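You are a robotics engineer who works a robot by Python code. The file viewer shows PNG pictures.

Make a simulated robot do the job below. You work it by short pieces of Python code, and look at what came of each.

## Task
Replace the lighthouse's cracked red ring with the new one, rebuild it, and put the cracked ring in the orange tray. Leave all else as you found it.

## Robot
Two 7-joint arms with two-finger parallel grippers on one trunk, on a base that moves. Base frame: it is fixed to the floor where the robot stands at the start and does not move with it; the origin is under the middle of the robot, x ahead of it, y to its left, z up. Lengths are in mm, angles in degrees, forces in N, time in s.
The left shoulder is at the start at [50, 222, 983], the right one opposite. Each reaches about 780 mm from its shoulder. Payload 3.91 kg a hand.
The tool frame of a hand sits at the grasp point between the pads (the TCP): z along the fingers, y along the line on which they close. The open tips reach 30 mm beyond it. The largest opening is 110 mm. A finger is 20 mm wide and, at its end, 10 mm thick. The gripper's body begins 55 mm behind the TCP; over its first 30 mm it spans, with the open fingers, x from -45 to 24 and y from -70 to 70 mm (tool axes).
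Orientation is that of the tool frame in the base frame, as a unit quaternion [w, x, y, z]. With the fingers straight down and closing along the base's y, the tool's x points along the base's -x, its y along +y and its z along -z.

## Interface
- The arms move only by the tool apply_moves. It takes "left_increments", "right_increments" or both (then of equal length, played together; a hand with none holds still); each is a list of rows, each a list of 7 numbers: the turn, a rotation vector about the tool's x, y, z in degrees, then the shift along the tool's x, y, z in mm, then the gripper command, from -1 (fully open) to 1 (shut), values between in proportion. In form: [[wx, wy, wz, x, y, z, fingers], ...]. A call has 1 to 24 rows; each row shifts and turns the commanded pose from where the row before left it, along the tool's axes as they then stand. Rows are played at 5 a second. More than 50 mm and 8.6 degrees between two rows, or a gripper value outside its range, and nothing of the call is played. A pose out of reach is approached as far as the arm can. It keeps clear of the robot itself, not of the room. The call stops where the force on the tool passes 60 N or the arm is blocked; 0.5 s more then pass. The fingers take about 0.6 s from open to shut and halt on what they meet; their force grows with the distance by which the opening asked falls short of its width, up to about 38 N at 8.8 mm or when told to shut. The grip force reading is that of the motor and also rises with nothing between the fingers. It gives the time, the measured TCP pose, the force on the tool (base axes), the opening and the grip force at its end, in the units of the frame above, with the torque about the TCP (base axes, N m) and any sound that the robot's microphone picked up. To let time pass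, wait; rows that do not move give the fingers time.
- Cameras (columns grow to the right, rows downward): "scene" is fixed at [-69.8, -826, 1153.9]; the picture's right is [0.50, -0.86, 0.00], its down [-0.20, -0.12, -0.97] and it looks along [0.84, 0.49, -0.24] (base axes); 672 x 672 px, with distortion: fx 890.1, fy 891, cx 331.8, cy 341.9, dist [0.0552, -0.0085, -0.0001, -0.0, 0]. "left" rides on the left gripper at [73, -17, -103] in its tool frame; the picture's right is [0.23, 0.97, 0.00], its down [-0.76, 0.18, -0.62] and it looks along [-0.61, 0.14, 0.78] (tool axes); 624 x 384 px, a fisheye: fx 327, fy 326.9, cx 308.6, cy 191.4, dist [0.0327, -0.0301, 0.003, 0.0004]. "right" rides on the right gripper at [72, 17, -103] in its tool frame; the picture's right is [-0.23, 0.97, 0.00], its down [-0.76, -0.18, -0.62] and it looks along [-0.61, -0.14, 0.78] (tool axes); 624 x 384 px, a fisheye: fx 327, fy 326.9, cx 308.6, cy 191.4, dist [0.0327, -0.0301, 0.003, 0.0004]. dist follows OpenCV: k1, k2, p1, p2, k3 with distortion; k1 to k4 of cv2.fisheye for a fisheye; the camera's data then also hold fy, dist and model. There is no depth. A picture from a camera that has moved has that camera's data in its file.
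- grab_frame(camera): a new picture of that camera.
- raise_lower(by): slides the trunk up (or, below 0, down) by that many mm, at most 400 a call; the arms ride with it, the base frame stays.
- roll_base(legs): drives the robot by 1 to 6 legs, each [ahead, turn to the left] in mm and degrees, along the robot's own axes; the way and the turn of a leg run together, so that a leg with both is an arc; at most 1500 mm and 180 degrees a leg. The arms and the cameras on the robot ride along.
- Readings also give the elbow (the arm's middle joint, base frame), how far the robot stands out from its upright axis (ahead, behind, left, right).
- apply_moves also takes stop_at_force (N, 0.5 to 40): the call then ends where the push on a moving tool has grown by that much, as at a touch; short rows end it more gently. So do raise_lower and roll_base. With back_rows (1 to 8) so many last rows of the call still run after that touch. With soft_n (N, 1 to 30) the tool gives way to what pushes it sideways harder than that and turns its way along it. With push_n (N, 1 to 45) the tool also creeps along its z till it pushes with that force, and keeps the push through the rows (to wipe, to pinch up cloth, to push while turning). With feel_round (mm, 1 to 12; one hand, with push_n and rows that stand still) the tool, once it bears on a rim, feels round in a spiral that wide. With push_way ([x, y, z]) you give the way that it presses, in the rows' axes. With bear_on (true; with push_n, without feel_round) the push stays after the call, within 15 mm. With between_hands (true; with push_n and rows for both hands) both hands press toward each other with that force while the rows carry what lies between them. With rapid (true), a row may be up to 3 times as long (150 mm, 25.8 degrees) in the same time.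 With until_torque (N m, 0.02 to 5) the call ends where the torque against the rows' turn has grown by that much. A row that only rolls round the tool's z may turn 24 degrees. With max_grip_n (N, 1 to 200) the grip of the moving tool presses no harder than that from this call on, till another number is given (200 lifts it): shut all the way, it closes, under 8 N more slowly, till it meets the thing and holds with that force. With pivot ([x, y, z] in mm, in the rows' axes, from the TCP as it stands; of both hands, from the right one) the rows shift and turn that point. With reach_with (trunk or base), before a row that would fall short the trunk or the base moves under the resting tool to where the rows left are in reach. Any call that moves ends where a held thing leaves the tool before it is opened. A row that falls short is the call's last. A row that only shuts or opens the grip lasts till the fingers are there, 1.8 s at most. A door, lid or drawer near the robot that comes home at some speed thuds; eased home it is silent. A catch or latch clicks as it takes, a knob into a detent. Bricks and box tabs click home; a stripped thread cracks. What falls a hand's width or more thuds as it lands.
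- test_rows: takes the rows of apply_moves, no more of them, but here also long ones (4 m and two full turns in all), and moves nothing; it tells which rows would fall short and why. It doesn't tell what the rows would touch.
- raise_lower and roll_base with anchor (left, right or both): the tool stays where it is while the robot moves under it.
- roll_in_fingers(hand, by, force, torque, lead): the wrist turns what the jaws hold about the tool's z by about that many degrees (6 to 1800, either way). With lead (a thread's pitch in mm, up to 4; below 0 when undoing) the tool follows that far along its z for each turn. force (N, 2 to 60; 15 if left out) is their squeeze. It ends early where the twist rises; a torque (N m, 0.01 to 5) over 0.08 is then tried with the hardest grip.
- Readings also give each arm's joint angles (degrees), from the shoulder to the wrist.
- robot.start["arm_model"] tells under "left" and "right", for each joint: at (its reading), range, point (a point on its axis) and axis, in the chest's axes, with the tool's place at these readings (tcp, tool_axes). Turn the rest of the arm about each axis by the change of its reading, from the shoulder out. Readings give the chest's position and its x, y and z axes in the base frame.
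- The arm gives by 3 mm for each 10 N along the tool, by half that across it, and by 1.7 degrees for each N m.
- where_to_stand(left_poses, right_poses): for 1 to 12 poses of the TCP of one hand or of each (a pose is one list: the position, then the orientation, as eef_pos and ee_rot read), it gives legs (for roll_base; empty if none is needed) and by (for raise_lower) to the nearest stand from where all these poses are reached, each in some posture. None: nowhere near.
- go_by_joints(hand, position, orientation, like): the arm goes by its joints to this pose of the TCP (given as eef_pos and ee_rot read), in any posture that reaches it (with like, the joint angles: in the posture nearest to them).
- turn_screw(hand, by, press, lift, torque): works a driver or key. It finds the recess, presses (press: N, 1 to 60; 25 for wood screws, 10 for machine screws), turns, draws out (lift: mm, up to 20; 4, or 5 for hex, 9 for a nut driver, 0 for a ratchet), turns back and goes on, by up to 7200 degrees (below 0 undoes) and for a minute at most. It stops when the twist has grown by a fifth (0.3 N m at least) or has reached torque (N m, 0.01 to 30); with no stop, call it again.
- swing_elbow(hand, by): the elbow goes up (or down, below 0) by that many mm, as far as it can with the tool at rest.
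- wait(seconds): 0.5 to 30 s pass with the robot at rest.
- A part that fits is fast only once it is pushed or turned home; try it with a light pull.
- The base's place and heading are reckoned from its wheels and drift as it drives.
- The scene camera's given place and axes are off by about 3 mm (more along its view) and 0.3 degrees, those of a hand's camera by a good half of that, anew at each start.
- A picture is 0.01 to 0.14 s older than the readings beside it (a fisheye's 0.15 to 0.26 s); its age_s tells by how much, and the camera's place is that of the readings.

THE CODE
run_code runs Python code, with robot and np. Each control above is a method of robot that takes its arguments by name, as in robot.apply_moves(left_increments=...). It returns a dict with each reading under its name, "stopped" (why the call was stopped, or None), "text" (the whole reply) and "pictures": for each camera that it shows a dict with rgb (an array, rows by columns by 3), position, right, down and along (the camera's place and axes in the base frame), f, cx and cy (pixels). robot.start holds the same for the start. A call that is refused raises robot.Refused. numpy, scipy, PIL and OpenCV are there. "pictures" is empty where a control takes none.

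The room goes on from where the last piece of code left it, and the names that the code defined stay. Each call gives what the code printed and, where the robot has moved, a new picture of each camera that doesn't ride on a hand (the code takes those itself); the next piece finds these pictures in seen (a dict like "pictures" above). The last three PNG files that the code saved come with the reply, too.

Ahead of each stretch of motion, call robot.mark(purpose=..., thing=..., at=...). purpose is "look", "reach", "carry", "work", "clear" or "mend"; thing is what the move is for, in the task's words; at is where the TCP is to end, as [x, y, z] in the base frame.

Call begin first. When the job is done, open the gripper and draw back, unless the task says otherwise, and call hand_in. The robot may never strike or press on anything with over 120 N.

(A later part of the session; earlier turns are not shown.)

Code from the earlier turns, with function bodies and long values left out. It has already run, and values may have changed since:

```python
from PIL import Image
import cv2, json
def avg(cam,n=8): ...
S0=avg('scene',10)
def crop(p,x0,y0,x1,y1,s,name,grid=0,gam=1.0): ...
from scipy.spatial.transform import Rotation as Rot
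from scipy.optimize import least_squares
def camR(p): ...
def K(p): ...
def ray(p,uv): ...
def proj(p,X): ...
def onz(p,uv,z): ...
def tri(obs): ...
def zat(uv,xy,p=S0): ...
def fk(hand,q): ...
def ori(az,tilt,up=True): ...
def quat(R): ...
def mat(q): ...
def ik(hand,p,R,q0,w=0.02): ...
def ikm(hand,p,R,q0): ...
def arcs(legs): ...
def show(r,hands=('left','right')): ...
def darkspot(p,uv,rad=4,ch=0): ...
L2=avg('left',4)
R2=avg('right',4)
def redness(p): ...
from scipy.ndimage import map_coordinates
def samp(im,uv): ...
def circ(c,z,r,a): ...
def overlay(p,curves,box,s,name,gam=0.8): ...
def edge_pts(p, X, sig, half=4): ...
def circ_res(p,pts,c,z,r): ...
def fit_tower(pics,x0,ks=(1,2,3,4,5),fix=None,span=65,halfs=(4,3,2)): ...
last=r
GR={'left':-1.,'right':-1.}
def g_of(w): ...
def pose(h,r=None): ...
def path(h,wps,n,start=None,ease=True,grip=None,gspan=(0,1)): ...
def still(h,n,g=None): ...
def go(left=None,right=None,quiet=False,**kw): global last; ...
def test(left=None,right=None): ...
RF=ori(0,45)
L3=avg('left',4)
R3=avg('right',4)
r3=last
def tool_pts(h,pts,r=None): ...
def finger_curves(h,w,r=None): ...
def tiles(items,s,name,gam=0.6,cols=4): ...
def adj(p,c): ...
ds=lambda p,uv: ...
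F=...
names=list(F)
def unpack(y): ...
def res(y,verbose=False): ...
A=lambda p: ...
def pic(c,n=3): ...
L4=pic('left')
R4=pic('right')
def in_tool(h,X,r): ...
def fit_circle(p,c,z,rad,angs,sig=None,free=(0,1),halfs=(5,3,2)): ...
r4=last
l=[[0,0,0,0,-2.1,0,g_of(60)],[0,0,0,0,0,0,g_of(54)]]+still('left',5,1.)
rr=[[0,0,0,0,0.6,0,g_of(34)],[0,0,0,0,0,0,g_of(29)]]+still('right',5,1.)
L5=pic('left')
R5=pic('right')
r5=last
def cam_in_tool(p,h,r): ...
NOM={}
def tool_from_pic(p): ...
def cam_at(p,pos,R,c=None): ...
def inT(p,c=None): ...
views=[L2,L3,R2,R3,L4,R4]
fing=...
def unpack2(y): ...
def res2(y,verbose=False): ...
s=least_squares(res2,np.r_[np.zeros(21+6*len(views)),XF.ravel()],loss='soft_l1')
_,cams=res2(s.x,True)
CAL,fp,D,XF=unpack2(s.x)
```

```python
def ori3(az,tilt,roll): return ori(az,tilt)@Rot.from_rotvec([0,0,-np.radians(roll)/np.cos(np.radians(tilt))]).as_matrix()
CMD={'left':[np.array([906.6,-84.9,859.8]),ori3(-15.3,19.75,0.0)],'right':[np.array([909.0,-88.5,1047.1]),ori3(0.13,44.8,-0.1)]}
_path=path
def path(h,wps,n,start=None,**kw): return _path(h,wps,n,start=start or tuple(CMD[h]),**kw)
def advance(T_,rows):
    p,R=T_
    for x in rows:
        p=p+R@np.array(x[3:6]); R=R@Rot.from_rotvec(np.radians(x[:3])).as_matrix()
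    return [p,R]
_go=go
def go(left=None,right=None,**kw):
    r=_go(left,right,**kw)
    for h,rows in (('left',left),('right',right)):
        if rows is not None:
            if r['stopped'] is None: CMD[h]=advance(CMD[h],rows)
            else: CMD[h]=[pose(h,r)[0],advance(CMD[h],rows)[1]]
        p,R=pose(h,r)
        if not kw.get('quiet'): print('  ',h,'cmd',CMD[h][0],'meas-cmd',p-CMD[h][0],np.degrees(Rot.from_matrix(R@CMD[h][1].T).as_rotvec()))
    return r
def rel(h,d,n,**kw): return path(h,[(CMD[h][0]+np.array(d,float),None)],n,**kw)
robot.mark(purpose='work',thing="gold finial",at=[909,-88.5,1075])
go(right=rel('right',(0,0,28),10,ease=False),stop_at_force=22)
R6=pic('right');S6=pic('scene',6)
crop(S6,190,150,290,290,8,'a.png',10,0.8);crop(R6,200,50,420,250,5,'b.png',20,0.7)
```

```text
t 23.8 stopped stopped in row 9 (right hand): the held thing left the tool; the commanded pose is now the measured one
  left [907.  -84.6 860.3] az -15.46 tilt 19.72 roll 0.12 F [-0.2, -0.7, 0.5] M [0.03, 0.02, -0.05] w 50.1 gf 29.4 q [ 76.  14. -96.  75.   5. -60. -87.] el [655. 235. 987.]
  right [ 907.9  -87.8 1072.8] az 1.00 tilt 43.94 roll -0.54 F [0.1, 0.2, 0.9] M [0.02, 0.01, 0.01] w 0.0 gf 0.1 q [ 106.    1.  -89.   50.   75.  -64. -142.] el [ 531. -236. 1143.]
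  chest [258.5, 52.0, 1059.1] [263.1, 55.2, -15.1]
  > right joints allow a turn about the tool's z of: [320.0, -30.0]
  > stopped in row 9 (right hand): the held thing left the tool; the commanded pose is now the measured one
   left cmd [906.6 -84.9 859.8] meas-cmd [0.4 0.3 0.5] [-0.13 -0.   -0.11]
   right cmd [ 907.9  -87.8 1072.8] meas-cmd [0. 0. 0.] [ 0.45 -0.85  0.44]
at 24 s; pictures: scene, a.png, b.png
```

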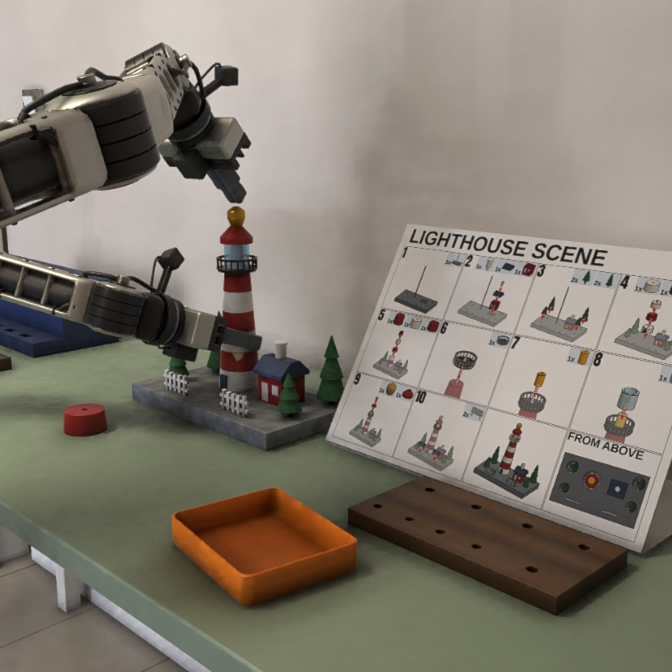

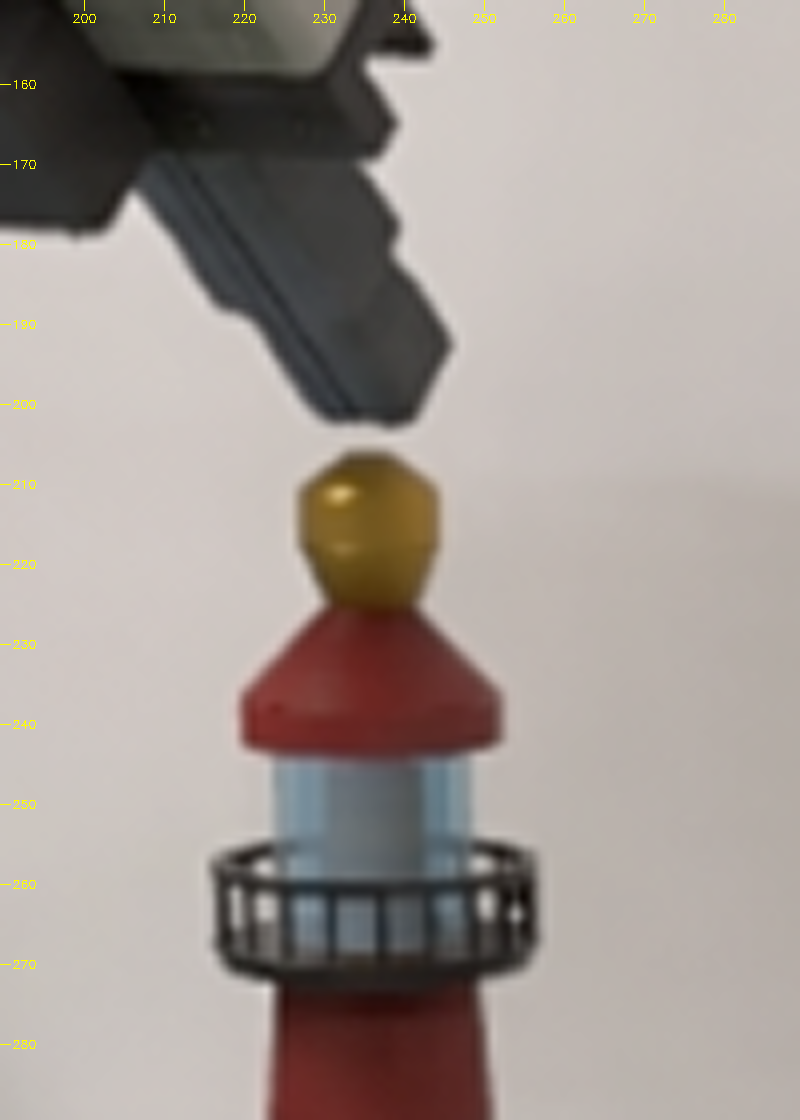

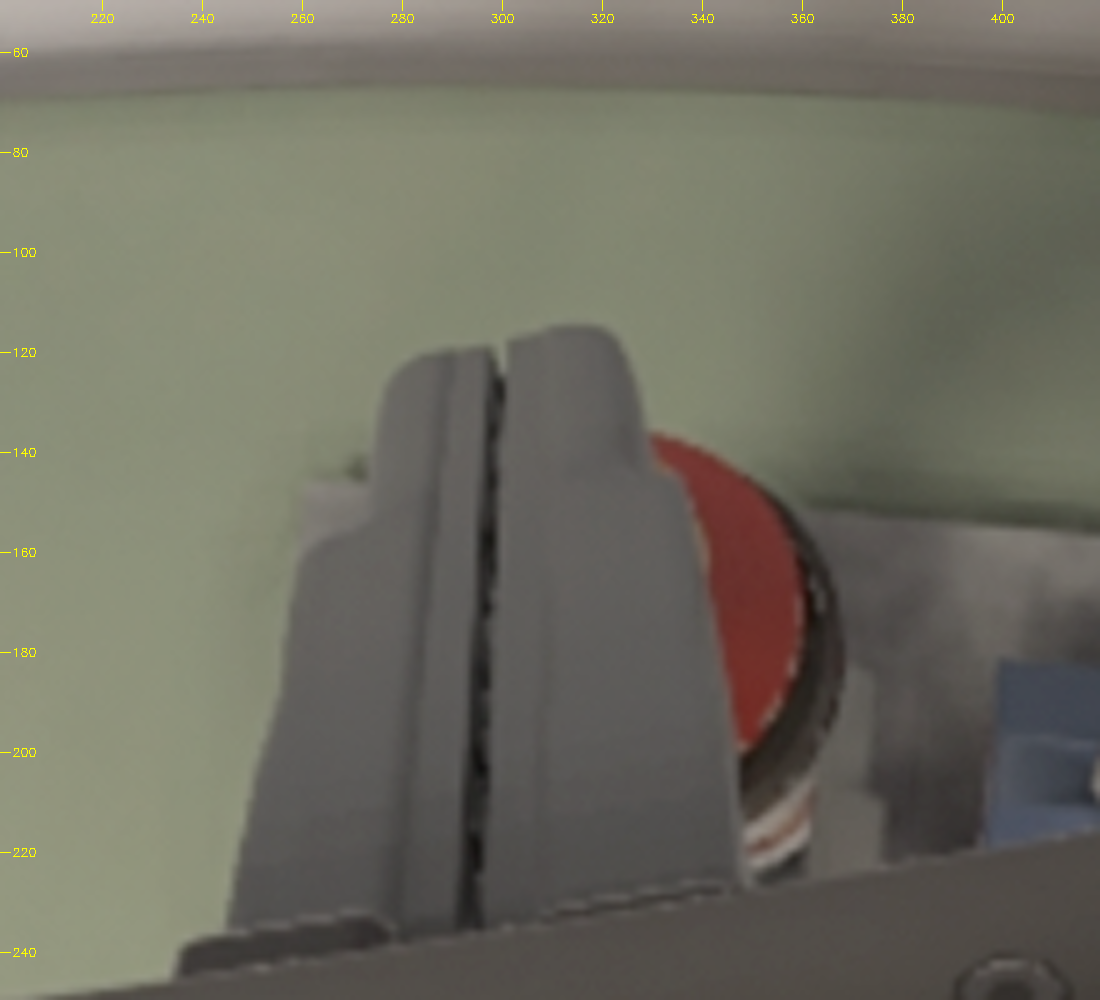

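```python
def rect_panel(p,quad,size=(480,560),gam=0.7):
    H=cv2.getPerspectiveTransform(np.float32(quad),np.float32([[0,0],[size[0],0],size,[0,size[1]]]))
    return cv2.warpPerspective((255*(p['rgb']/255.)**gam).astype(np.uint8),H,size,flags=cv2.INTER_LANCZOS4)
SS=avg('scene',30)
crop(SS,335,365,425,460,13,'a.png',0,0.8)
tiles([(L2,480,140,80,80),(L3,515,160,80,80),(R2,440,85,80,80),(R3,500,160,80,80)],8,'b.png',0.7,2)
crop(SS,455,255,560,345,11,'c.png',0,0.8)
```

```text
at 24 s; pictures: _t.png, b.png, c.png
```

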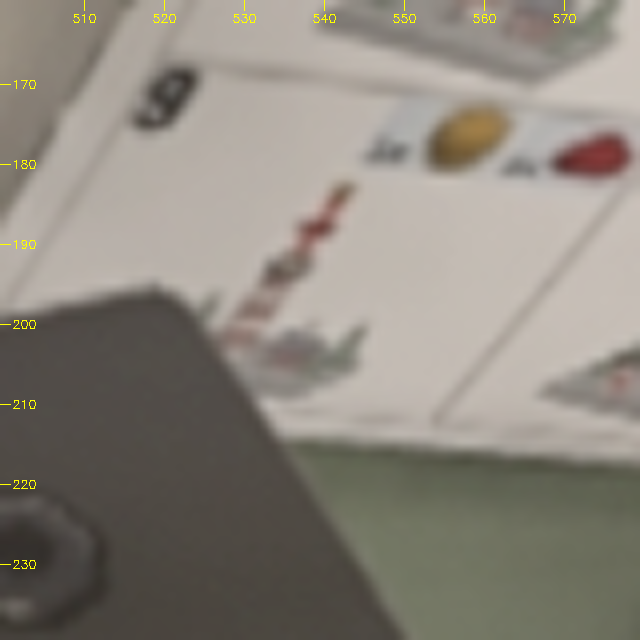

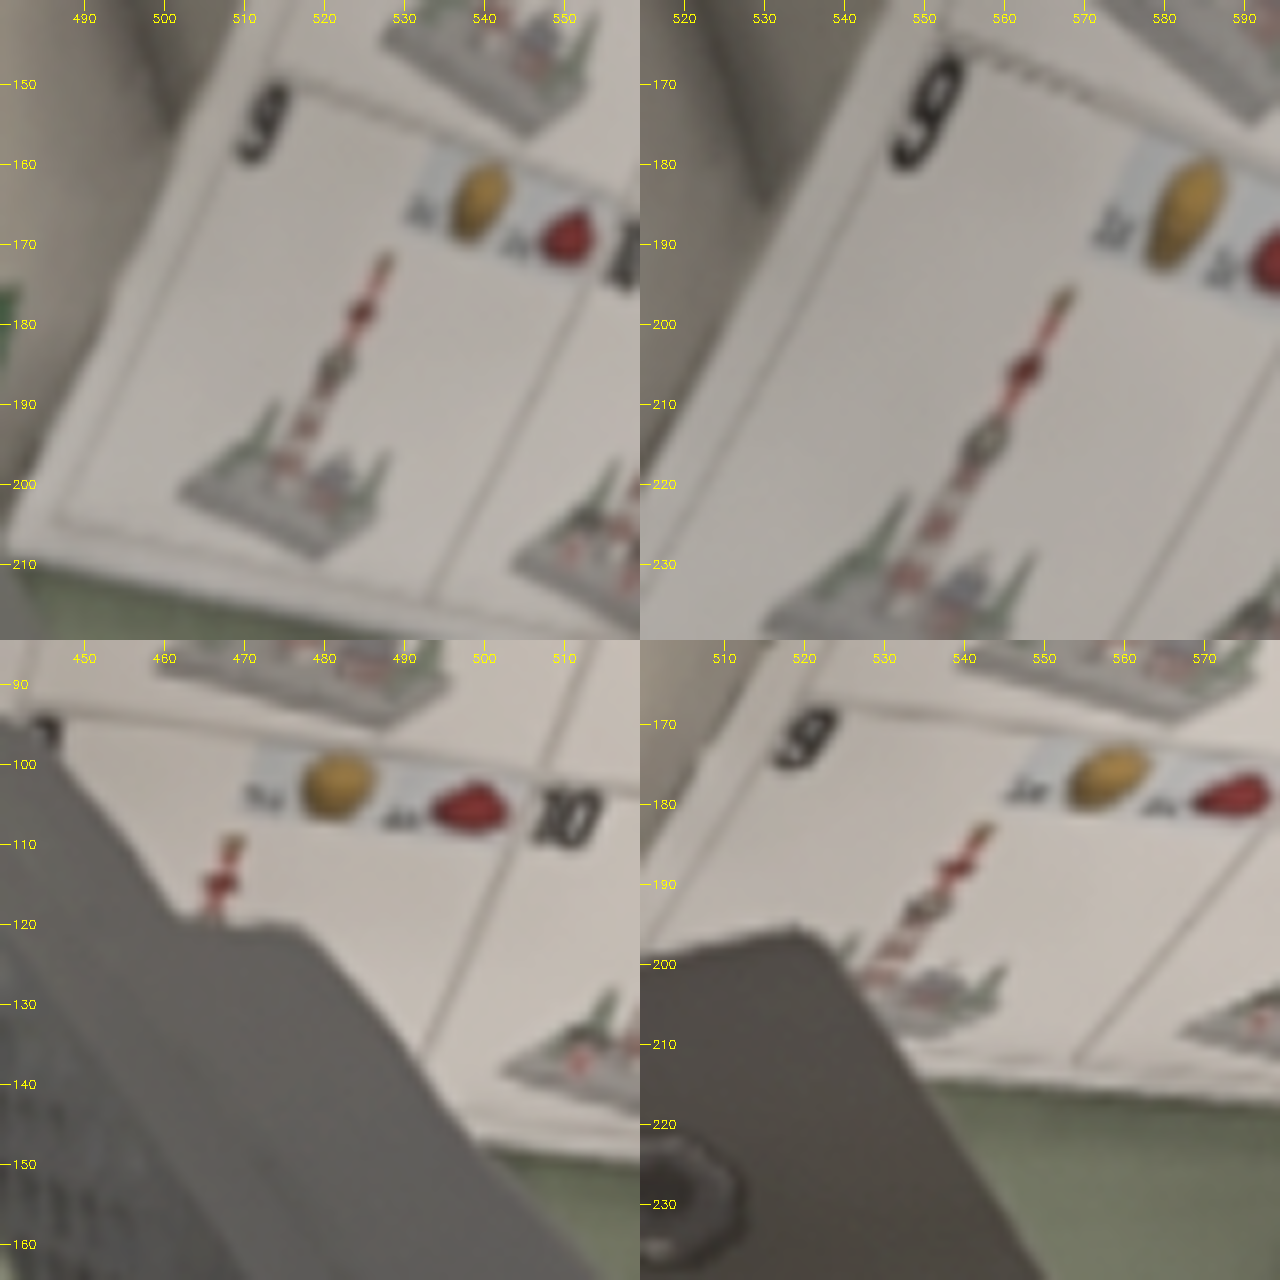

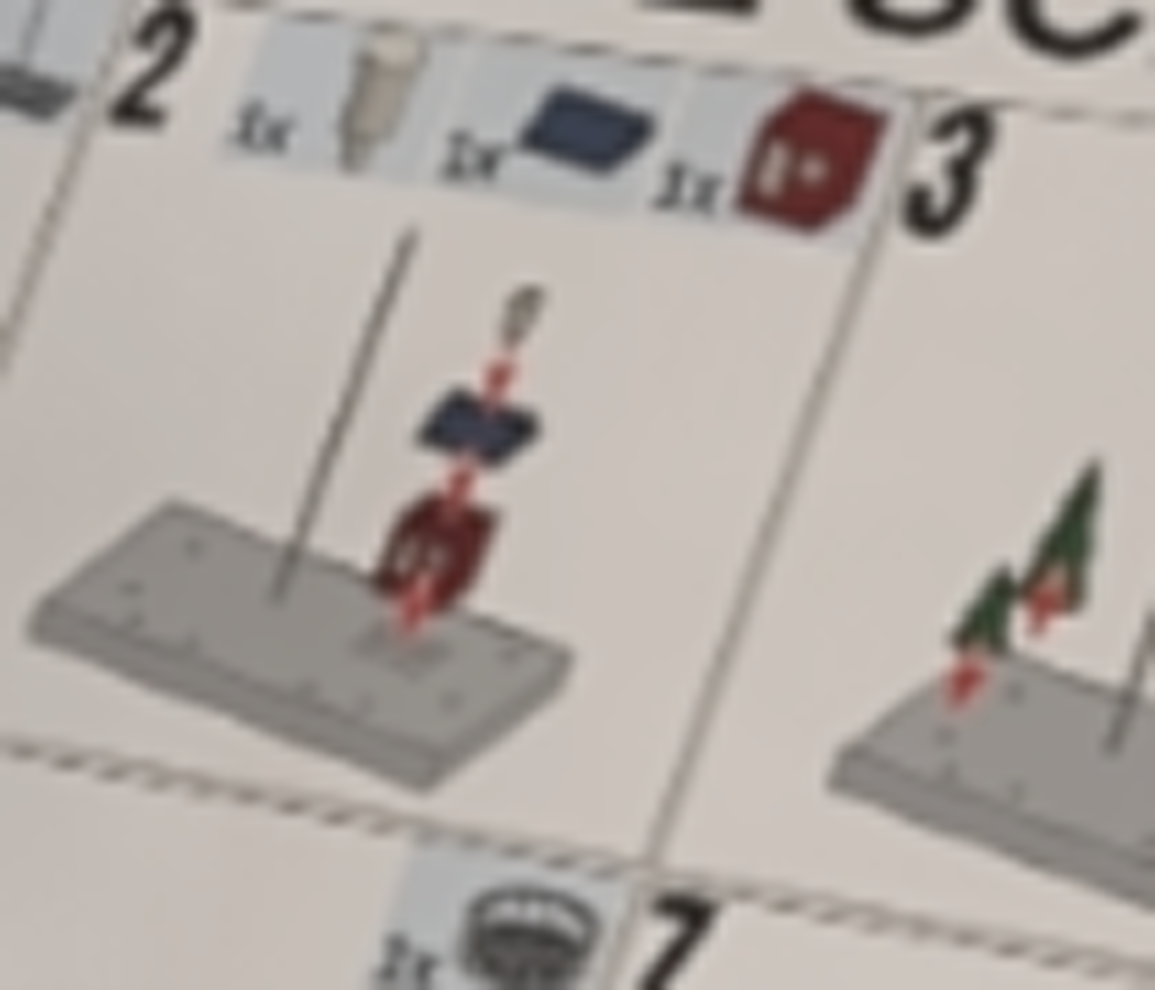

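```python
def shift(p,q,box):
    x0,y0,x1,y1=box
    a_=cv2.cvtColor(p['rgb'],cv2.COLOR_RGB2GRAY).astype(np.float32);b_=cv2.cvtColor(q['rgb'],cv2.COLOR_RGB2GRAY).astype(np.float32)
    m=6; W=np.array([[1,0,m],[0,1,m]],np.float32)
    cc,W=cv2.findTransformECC(a_[y0:y1,x0:x1],b_[y0-m:y1+m,x0-m:x1+m],W,cv2.MOTION_TRANSLATION,(3,100,1e-6),None,1)
    return np.round(W[:,2]-m,2),round(cc,3)
BX={'cornerL':(125,375,150,405),'cornerR':(250,425,285,455),'treeBR':(315,330,345,400),'fence':(215,385,252,420),'fin':(222,204,250,228),'roof':(215,226,258,248),'gal':(212,250,262,275),'card':(400,230,520,300)}
for k,b in BX.items(): print(k,shift(S0,SS,b))
gsig=lambda p:p['rgb'][...,1].astype(float)-p['rgb'][...,2]
p=cam_at(R4,*CMD['right']); 
y,e=fit_circle(cam_at(R4,np.array([909,-87.9,1047.1]),ori3(.13,44.8,-.1)),(922,-88.3),1029,12.3,[(0,355)],sig=gsig(R4),free=(0,1,3));print(y,e)
R6b=robot.grab_frame(camera='right')['pictures']['right'];R6b['cam']='right';t,R=tool_from_pic(R6b);print(t,np.degrees(Rot.from_matrix(R@CMD['right'][1].T).as_rotvec()))
```

```text
cornerL (array([-0.06,  0.12], dtype=float32), 0.98)
cornerR (array([ 0.11, -0.02], dtype=float32), 0.997)
treeBR (array([-0.07,  0.11], dtype=float32), 0.992)
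fence (array([0.04, 0.04], dtype=float32), 0.912)
fin (array([ 0.03, -0.19], dtype=float32), 0.963)
roof (array([-0.4 , -0.13], dtype=float32), 0.972)
gal (array([-0.35, -0.12], dtype=float32), 0.987)
card (array([ 0.01, -0.02], dtype=float32), 0.967)
[ 923.06  -88.37 1029.     12.56] 0.1850307904175613
[ 909.46  -89.1  1071.55] [ 0.33 -0.72  0.43]
at 24 s; pictures: none, as the robot has not moved
```

```python
p_,R_=pose('right'); CMD['right']=[(p_+t)/2,Rot.from_matrix([R_,R]).mean().as_matrix()]
pr=np.array([922.8,-88.3,1031.3])-18.5*RF[:,2]
robot.mark(purpose='mend',thing="gold finial",at=list(pr))
rr=path('right',[(pr+[0,0,23],RF)],2,grip=g_of(44))
GR['right']=g_of(44)
rr+=path('right',[(pr,RF)],4,start=tuple(advance(CMD['right'],rr)))
go(right=rr,max_grip_n=200)
R7=pic('right')
y,e=fit_circle(cam_at(R7,*CMD['right']),(922.5,-88.3),1029,12.5,[(0,355)],sig=gsig(R7),free=(0,1,3));print(y,e,CMD['right'][1].T@(y[:3]-CMD['right'][0]))
crop(R7,200,50,420,250,5,'b.png',20,0.7)
```

```text
t 25.3 stopped None
  left [907.  -84.6 860.3] az -15.36 tilt 19.73 roll 0.03 F [-0.2, 0.2, 0.1] M [0.01, 0.0, -0.03] w 50.1 gf 29.4 q [ 76.  14. -96.  75.   5. -60. -87.] el [655. 235. 987.]
  right [ 909.3  -88.5 1044.6] az -0.51 tilt 45.23 roll 0.27 F [0.4, 0.0, 0.2] M [-0.01, -0.02, -0.03] w 44.2 gf 0.0 q [ 104.    1.  -90.   51.   73.  -63. -140.] el [ 531. -234. 1131.]
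  chest [258.5, 52.0, 1059.1] [263.1, 55.1, -15.1]
  > right joints allow a turn about the tool's z of: [340.0, -30.0]
   left cmd [906.6 -84.9 859.8] meas-cmd [0.4 0.3 0.5] [-0.03 -0.01 -0.05]
   right cmd [ 909.72  -88.3  1044.38] meas-cmd [-0.42 -0.2   0.22] [-0.27  0.23 -0.24]
[ 923.52  -89.2  1029.     12.66] 0.21192048654032836 [-1.12  0.9  20.63]
at 25 s; pictures: scene, b.png
```

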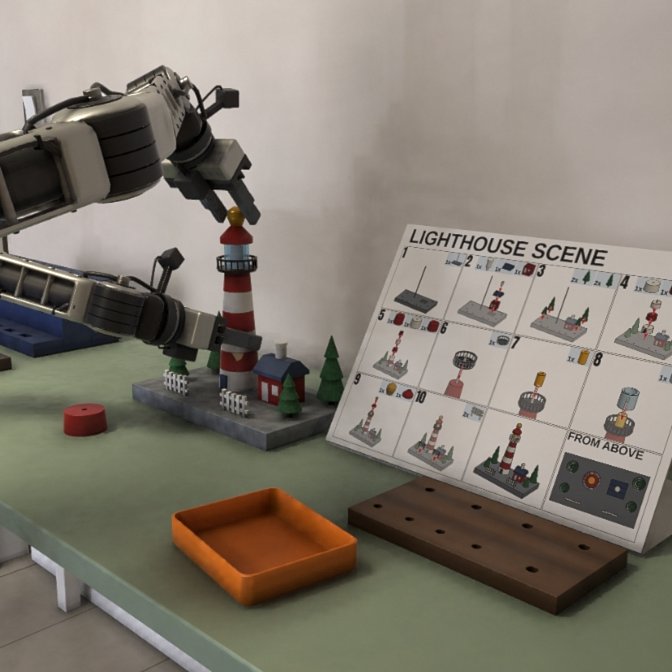

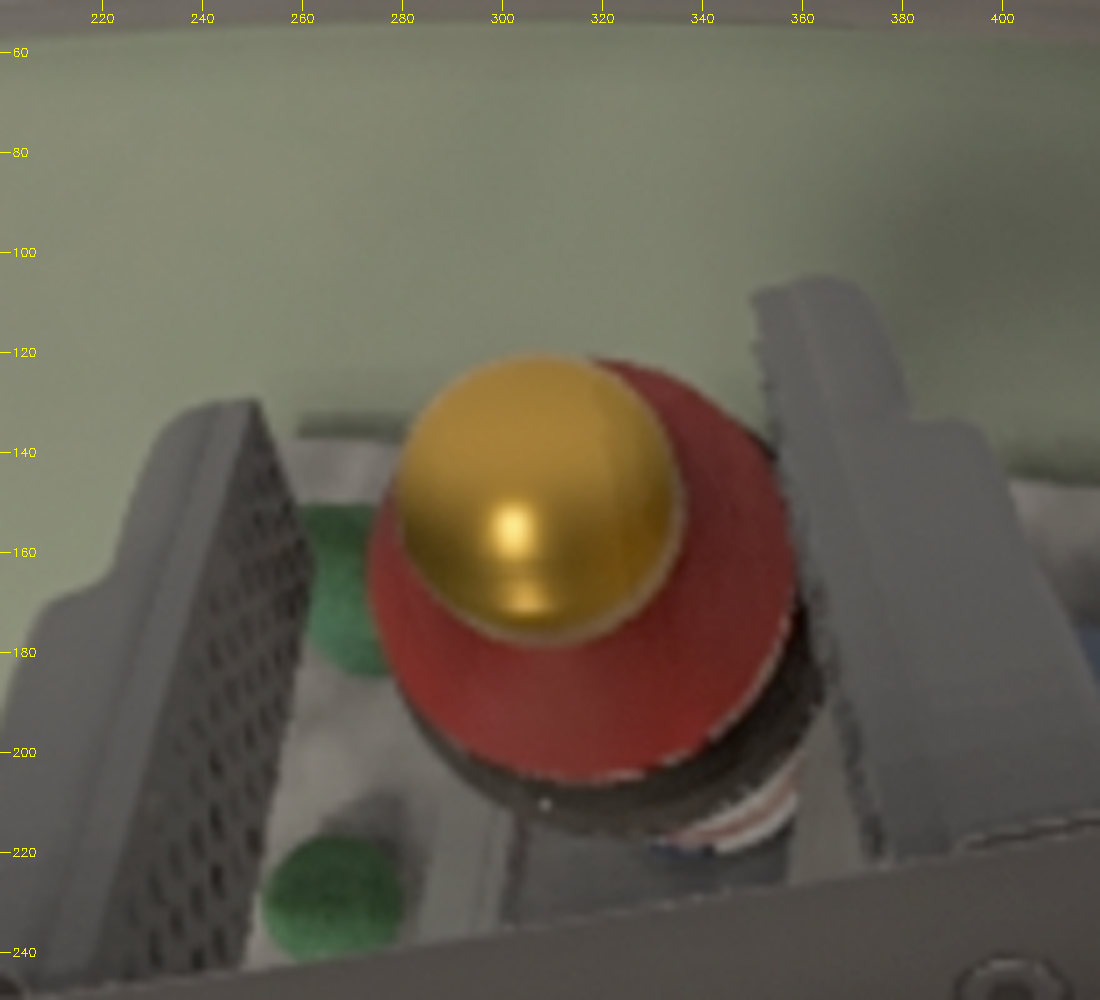

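```python
robot.mark(purpose='work',thing="gold finial",at=[910,-89,1049])
go(right=[[0,0,0,0,0.7,0,g_of(32)]]+still('right',4,1.),max_grip_n=200)
R8=pic('right')
go(right=rel('right',(0,0,4),3,ease=False)+still('right',3))
R9=pic('right');S9=pic('scene',6)
for k,b in BX.items(): print(k,shift(SS,S9,b))
print('finial in hand',shift(R8,R9,(285,120,325,175)))
tiles([(R8,250,100,120,120),(R9,250,100,120,120)],5,'b.png',0.7,2)
```

```text
t 26.8 stopped None
  left [907.  -84.6 860.3] az -15.34 tilt 19.64 roll 0.02 F [-0.3, -0.4, 0.5] M [0.06, -0.01, -0.02] w 50.1 gf 29.5 q [ 76.  14. -96.  75.   5. -60. -87.] el [655. 235. 987.]
  right [ 908.8  -89.5 1043.8] az -0.51 tilt 45.33 roll 0.27 F [-1.4, 0.8, 0.1] M [-0.05, 0.02, -0.02] w 23.3 gf 38.7 q [ 104.    1.  -90.   51.   73.  -63. -140.] el [ 531. -234. 1131.]
  chest [258.4, 52.0, 1059.1] [263.1, 55.1, -15.1]
  > right joints allow a turn about the tool's z of: [340.0, -30.0]
   left cmd [906.6 -84.9 859.8] meas-cmd [0.4 0.3 0.5] [-0.04 -0.11 -0.04]
   right cmd [ 909.72  -89.   1044.38] meas-cmd [-0.92 -0.5  -0.58] [-0.27  0.33 -0.24]
t 28.1 stopped None
  left [907.  -84.6 860.3] az -15.34 tilt 19.64 roll 0.02 F [-1.0, -0.1, 0.1] M [0.0, 0.0, 0.04] w 50.1 gf 29.8 q [ 76.  14. -96.  75.   5. -60. -88.] el [655. 235. 987.]
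  right [ 908.9  -89.5 1044. ] az -0.52 tilt 45.69 roll 0.28 F [-2.1, 0.4, -8.9] M [-0.03, 0.13, -0.03] w 23.3 gf 38.6 q [ 104.    1.  -90.   50.   73.  -64. -140.] el [ 534. -236. 1130.]
  chest [259.5, 52.2, 1058.4] [263.1, 55.1, -15.1]
  > right joints allow a turn about the tool's z of: [340.0, -30.0]
   left cmd [906.6 -84.9 859.8] meas-cmd [0.4 0.3 0.5] [-0.04 -0.11 -0.04]
   right cmd [ 909.72  -89.   1048.38] meas-cmd [-0.82 -0.5  -4.38] [-0.27  0.69 -0.24]
cornerL (array([-0.02, -0.01], dtype=float32), 1.0)
cornerR (array([-0.02, -0.03], dtype=float32), 0.999)
treeBR (array([-0.02,  0.01], dtype=float32), 1.0)
fence (array([-0., -0.], dtype=float32), 0.997)
fin (array([ 0.2 , 18.85], dtype=float32), 0.69)
roof (array([-0.04, -0.08], dtype=float32), 0.999)
gal (array([-0.03, -0.01], dtype=float32), 0.996)
card (array([ 0., -0.], dtype=float32), 0.999)
finial in hand (array([ 0.03, -0.07], dtype=float32), 0.996)
at 28 s; pictures: scene, _t.png, b.png
```

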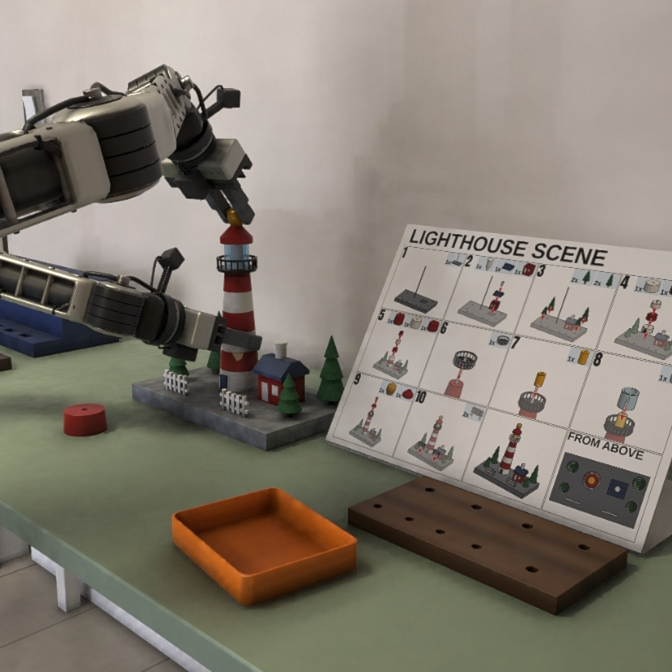

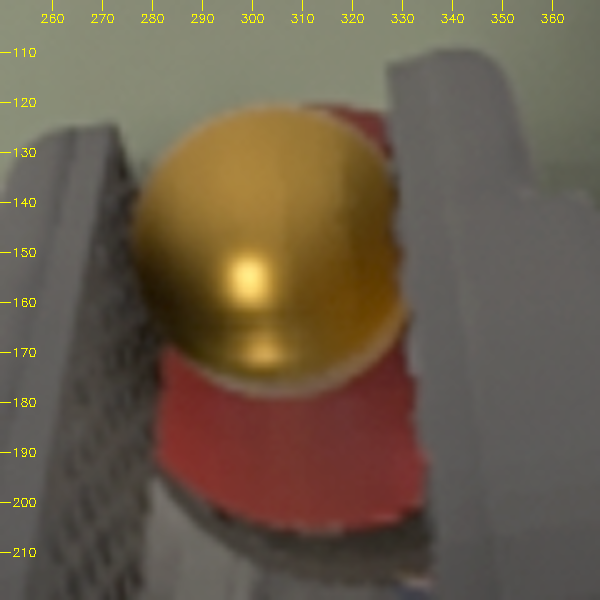

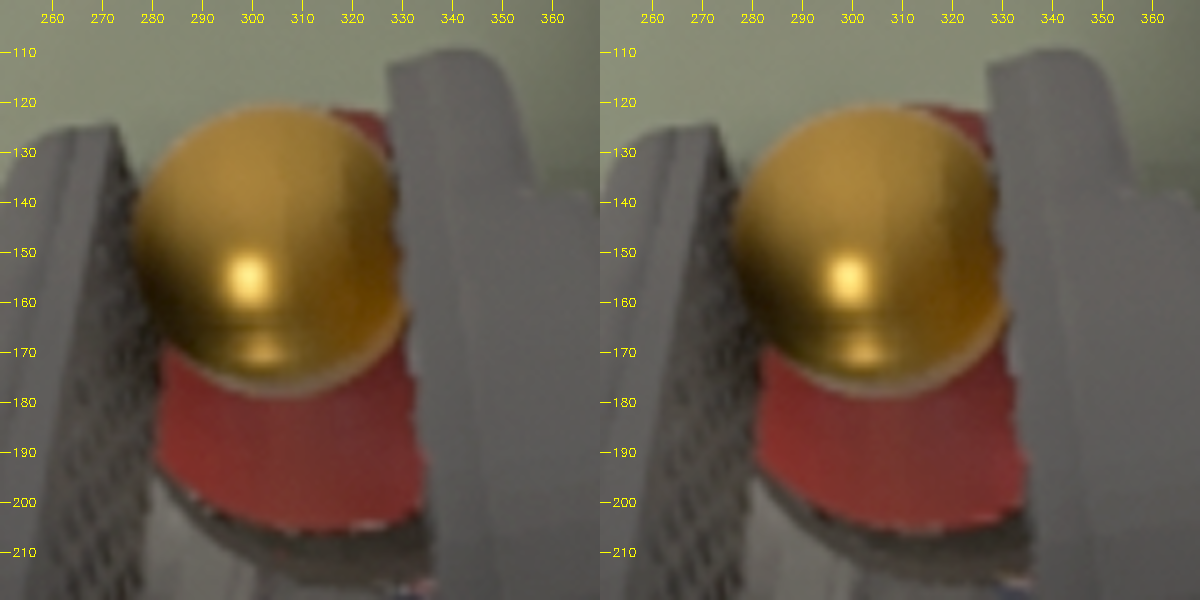

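```python
for i in range(2):
    r=go(right=rel('right',(0.4,0,3.5),2,ease=False)+still('right',3))
    Rx=pic('right');Sx=pic('scene',6)
    for k in ('cornerL','cornerR','roof'): print(k,shift(SS,Sx,BX[k]))
    sh=shift(R8,Rx,(285,120,325,175));print('finial in hand',sh)
    if r['stopped'] or r['right_force'][2]>-8 or np.abs(sh[0]).max()>0.8 or abs(shift(SS,Sx,BX['cornerR'])[0][1])>0.7: break
tiles([(R8,250,100,120,120),(Rx,250,100,120,120)],5,'b.png',0.7,2)
crop(Sx,190,150,290,290,8,'a.png',10,0.8)
```

```text
t 29.2 stopped None
  left [907.2 -84.6 860.4] az -15.41 tilt 19.64 roll -0.05 F [-0.8, 0.4, 0.8] M [0.02, 0.0, -0.01] w 50.1 gf 29.2 q [ 76.  14. -96.  75.   5. -60. -88.] el [656. 231. 984.]
  right [ 910.4  -89.7 1044.3] az -0.52 tilt 46.20 roll 0.28 F [-4.2, 0.3, -13.3] M [0.03, 0.2, 0.01] w 23.3 gf 37.8 q [ 104.    1.  -89.   49.   74.  -64. -141.] el [ 532. -230. 1133.]
  chest [259.6, 52.0, 1058.4] [263.1, 55.1, -15.1]
  > right joints allow a turn about the tool's z of: [340.0, -30.0]
   left cmd [906.6 -84.9 859.8] meas-cmd [0.6 0.3 0.6] [ 0.02 -0.12 -0.13]
   right cmd [ 910.12  -89.   1051.88] meas-cmd [ 0.28 -0.7  -7.58] [-0.27  1.21 -0.24]
cornerL (array([ 0.04, -0.16], dtype=float32), 0.997)
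cornerR (array([ 0.04, -0.1 ], dtype=float32), 0.997)
roof (array([ 0.18, -0.19], dtype=float32), 0.998)
finial in hand (array([ 0.11, -0.17], dtype=float32), 0.982)
t 30.3 stopped None
  left [908.8 -84.6 861.2] az -15.58 tilt 19.48 roll -0.04 F [0.7, 0.3, 2.4] M [0.03, -0.07, -0.08] w 50.1 gf 29.2 q [ 76.  14. -96.  75.   5. -60. -87.] el [656. 234. 987.]
  right [ 912.   -88.8 1045.4] az -0.74 tilt 46.46 roll 0.34 F [-2.5, 0.4, -21.0] M [0.02, 0.26, 0.04] w 23.3 gf 38.3 q [ 104.    0.  -89.   48.   74.  -64. -142.] el [ 533. -233. 1128.]
  chest [260.8, 51.7, 1057.3] [263.1, 55.1, -15.1]
  > right joints allow a turn about the tool's z of: [340.0, -30.0]
   left cmd [906.6 -84.9 859.8] meas-cmd [2.2 0.3 1.4] [-0.03 -0.27 -0.29]
   right cmd [ 910.52  -89.   1055.38] meas-cmd [ 1.48  0.2  -9.98] [-0.34  1.46 -0.39]
cornerL (array([ 1.06, -0.5 ], dtype=float32), 0.992)
cornerR (array([-0.45, -0.35], dtype=float32), 0.99)
roof (array([ 0.66, -0.29], dtype=float32), 0.997)
finial in hand (array([0.24, 0.01], dtype=float32), 0.954)
at 30 s; pictures: scene, _t.png, b.png, a.png
```

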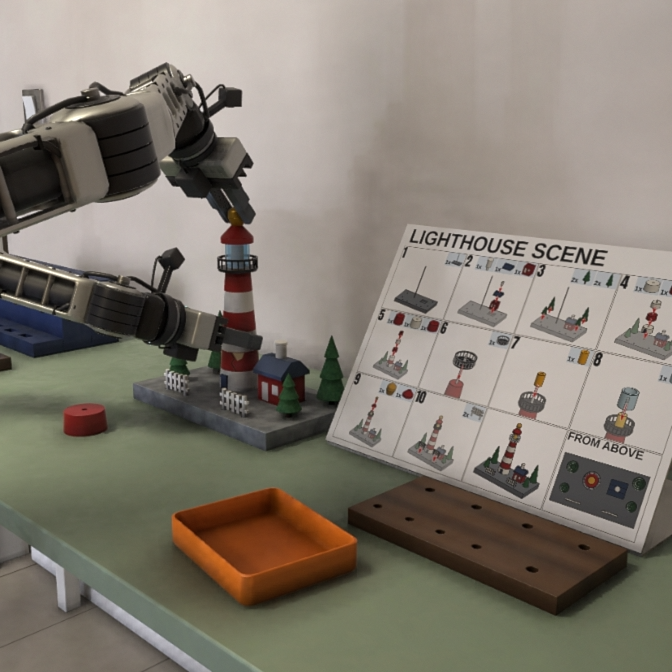

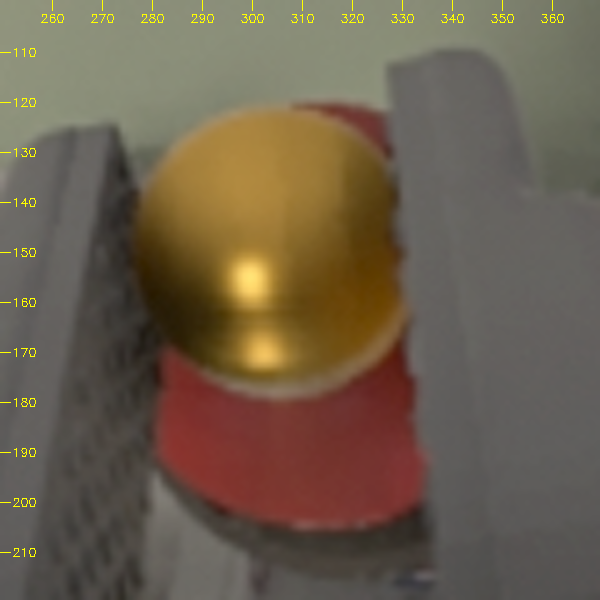

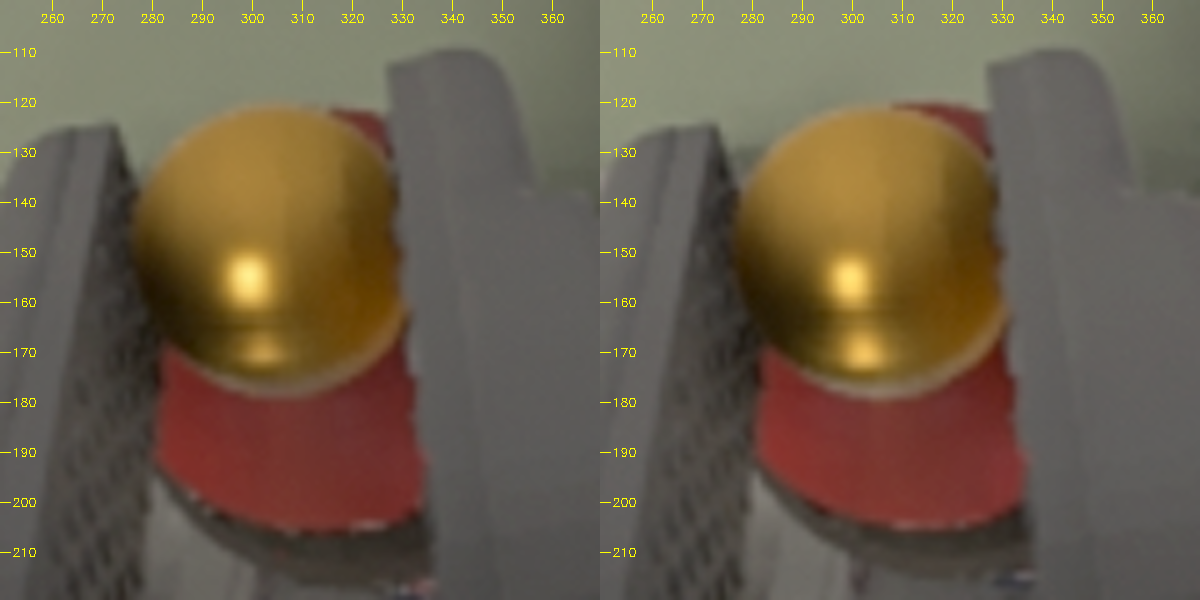

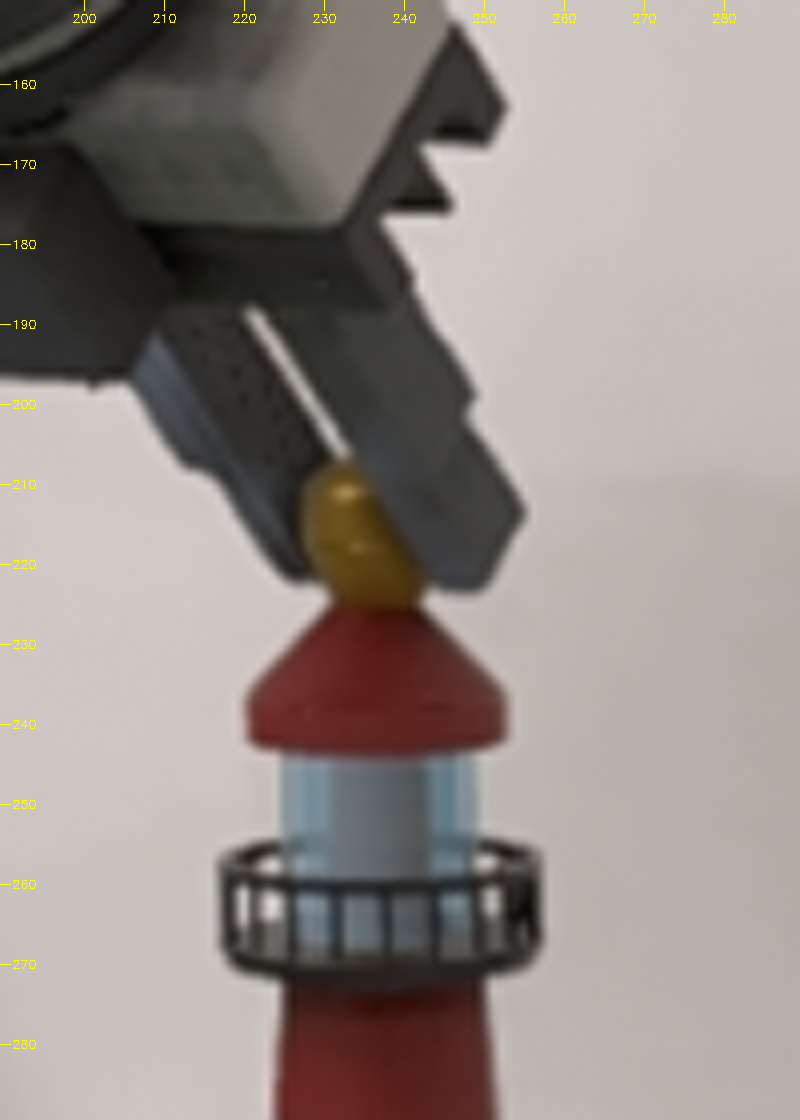

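```python
FIN_T=np.array([-1.1,0,20.6])
def twist(h,deg,n,pt=FIN_T,dz=0,start=None):
    p,R=start or CMD[h]; c=p+R@pt; rows=[]
    for i in range(n):
        Rz=Rot.from_rotvec([0,0,np.radians(deg/n)]).as_matrix()
        c2=c+[0,0,dz/n]; R2_=Rz@R; p2=c2-R2_@pt
        rows.append([*map(float,np.degrees(Rot.from_matrix(R.T@R2_).as_rotvec())),*map(float,R.T@(p2-p)),GR[h]]); p,R,c=p2,R2_,c2
    return rows
robot.mark(purpose='work',thing="gold finial",at=[910,-92,1046])
rr=rel('right',(-0.6,0,-9.5),4,ease=False)
rr+=twist('right',10,4,start=advance(CMD['right'],rr))+still('right',3)
go(right=rr)
Rx=pic('right');Sx=pic('scene',6)
for k in ('cornerL','cornerR','roof'): print(k,shift(SS,Sx,BX[k]))
tiles([(R8,250,100,120,120),(Rx,250,100,120,120)],5,'b.png',0.7,2)
```

```text
t 32.6 stopped None
  left [908.8 -84.6 861.1] az -15.27 tilt 19.47 roll 0.06 F [3.4, -1.2, 2.7] M [-0.02, -0.07, 0.01] w 50.1 gf 29.3 q [ 76.  14. -96.  74.   5. -60. -87.] el [652. 236. 987.]
  right [ 910.6  -91.5 1044.7] az 9.29 tilt 44.95 roll 0.01 F [3.2, 0.4, 0.6] M [0.07, -0.06, -0.19] w 23.3 gf 37.8 q [ 102.    4.  -86.   52.   77.  -60. -153.] el [ 531. -251. 1119.]
  chest [259.7, 52.2, 1057.8] [263.1, 55.1, -15.1]
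  > right joints allow a turn about the tool's z of: [330.0, -20.0]
   left cmd [906.6 -84.9 859.8] meas-cmd [2.2 0.3 1.3] [-0.13 -0.26  0.05]
   right cmd [ 910.13  -91.39 1045.88] meas-cmd [ 0.47 -0.11 -1.18] [-0.   -0.05 -0.69]
cornerL (array([ 1.3 , -0.55], dtype=float32), 0.991)
cornerR (array([-0.67, -0.31], dtype=float32), 0.996)
roof (array([ 0.54, -0.22], dtype=float32), 0.998)
at 33 s; pictures: scene, _t.png, b.png
```

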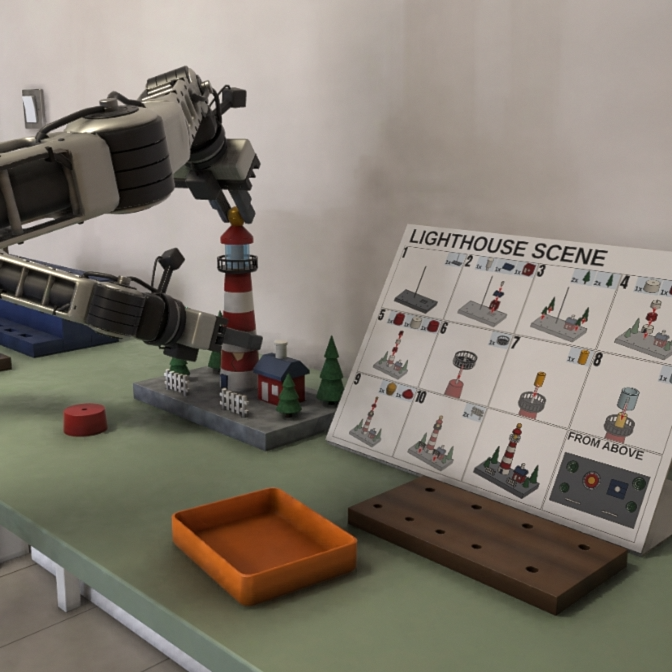

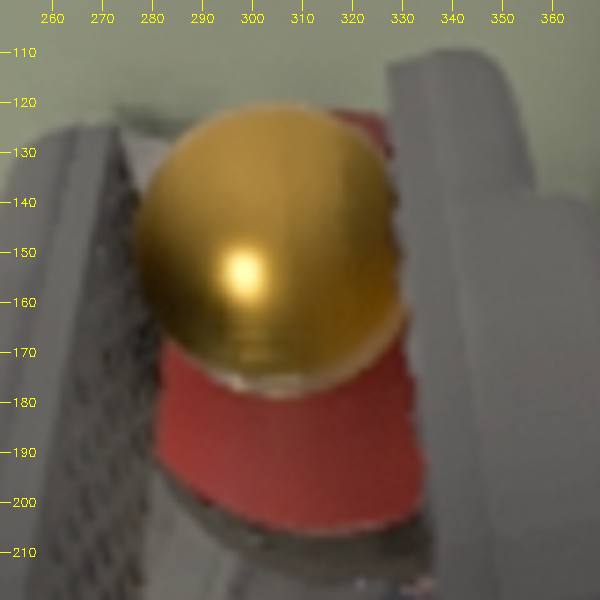

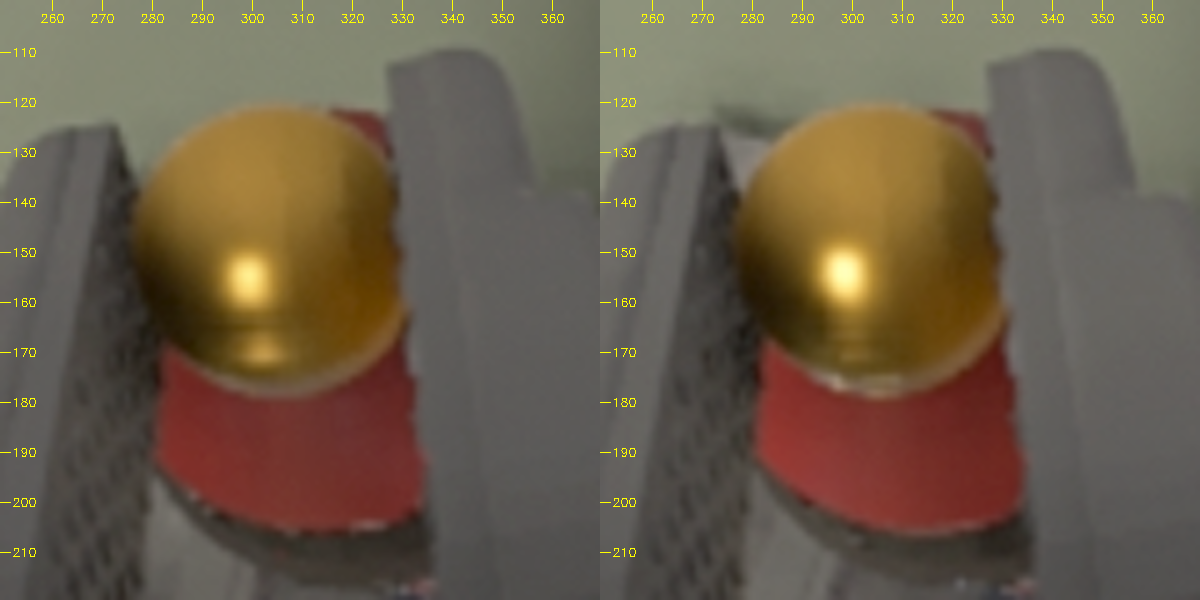

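```python
Rx=pic('right',20)
def sil(p):
    sig=gsig(p); c=np.array([304.5,149.5]); th=np.radians(np.arange(0,360,2)); s=np.arange(24,33,.1); out=[]
    im=p['rgb'].astype(float)
    for t_ in th:
        uv=c+s[:,None]*[np.cos(t_),-np.sin(t_)]
        v=np.array([map_coordinates(im[...,k],[uv[:,1],uv[:,0]],order=3) for k in range(3)]).T
        g=np.linalg.norm(np.gradient(v,axis=0),axis=1); w=np.clip(g-0.6*g.max(),0,None); out.append((w*s).sum()/w.sum())
    return th,np.array(out)
for nm,p in (('R8',R8),('R9',R9),('Rx',Rx)):
    th,rad=sil(p); o=[]
    for lo,hi in ((50,150),(215,320)):
        m=(th>np.radians(lo))&(th<np.radians(hi)); d=rad[m]-np.polyval(np.polyfit(th[m],rad[m],4),th[m])
        for N in (12,16,20,24,32):
            c=(d*np.exp(-1j*N*th[m])).mean()*2; o.append('%d:%.2f/%.0f'%(N,abs(c),np.degrees(np.angle(c))))
        o.append('|')
    print(nm,*o)
def enh(p):
    im=p['rgb'][115:185,270:340].astype(np.float32).mean(2); hp=im-cv2.GaussianBlur(im,(0,0),3)
    return cv2.resize(np.clip(128+hp*14,0,255).astype(np.uint8),None,fx=9,fy=9,interpolation=cv2.INTER_CUBIC)
Image.fromarray(np.hstack([enh(R8),enh(Rx)])).save('a.png')
```

```text
R8 12:0.36/-32 16:0.34/98 20:0.31/-130 24:0.23/10 32:0.19/-45 | 12:0.61/-91 16:0.48/-68 20:0.22/-60 24:0.19/-30 32:0.08/-12 |
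R9 12:0.32/-50 16:0.24/112 20:0.30/-108 24:0.29/14 32:0.25/-41 | 12:0.93/-105 16:0.60/-71 20:0.27/-29 24:0.29/-33 32:0.06/-87 |
Rx 12:0.19/-29 16:0.28/61 20:0.34/-170 24:0.32/-20 32:0.33/-57 | 12:0.29/103 16:0.40/45 20:0.23/-19 24:0.40/-66 32:0.18/-75 |
at 33 s; pictures: a.png
```

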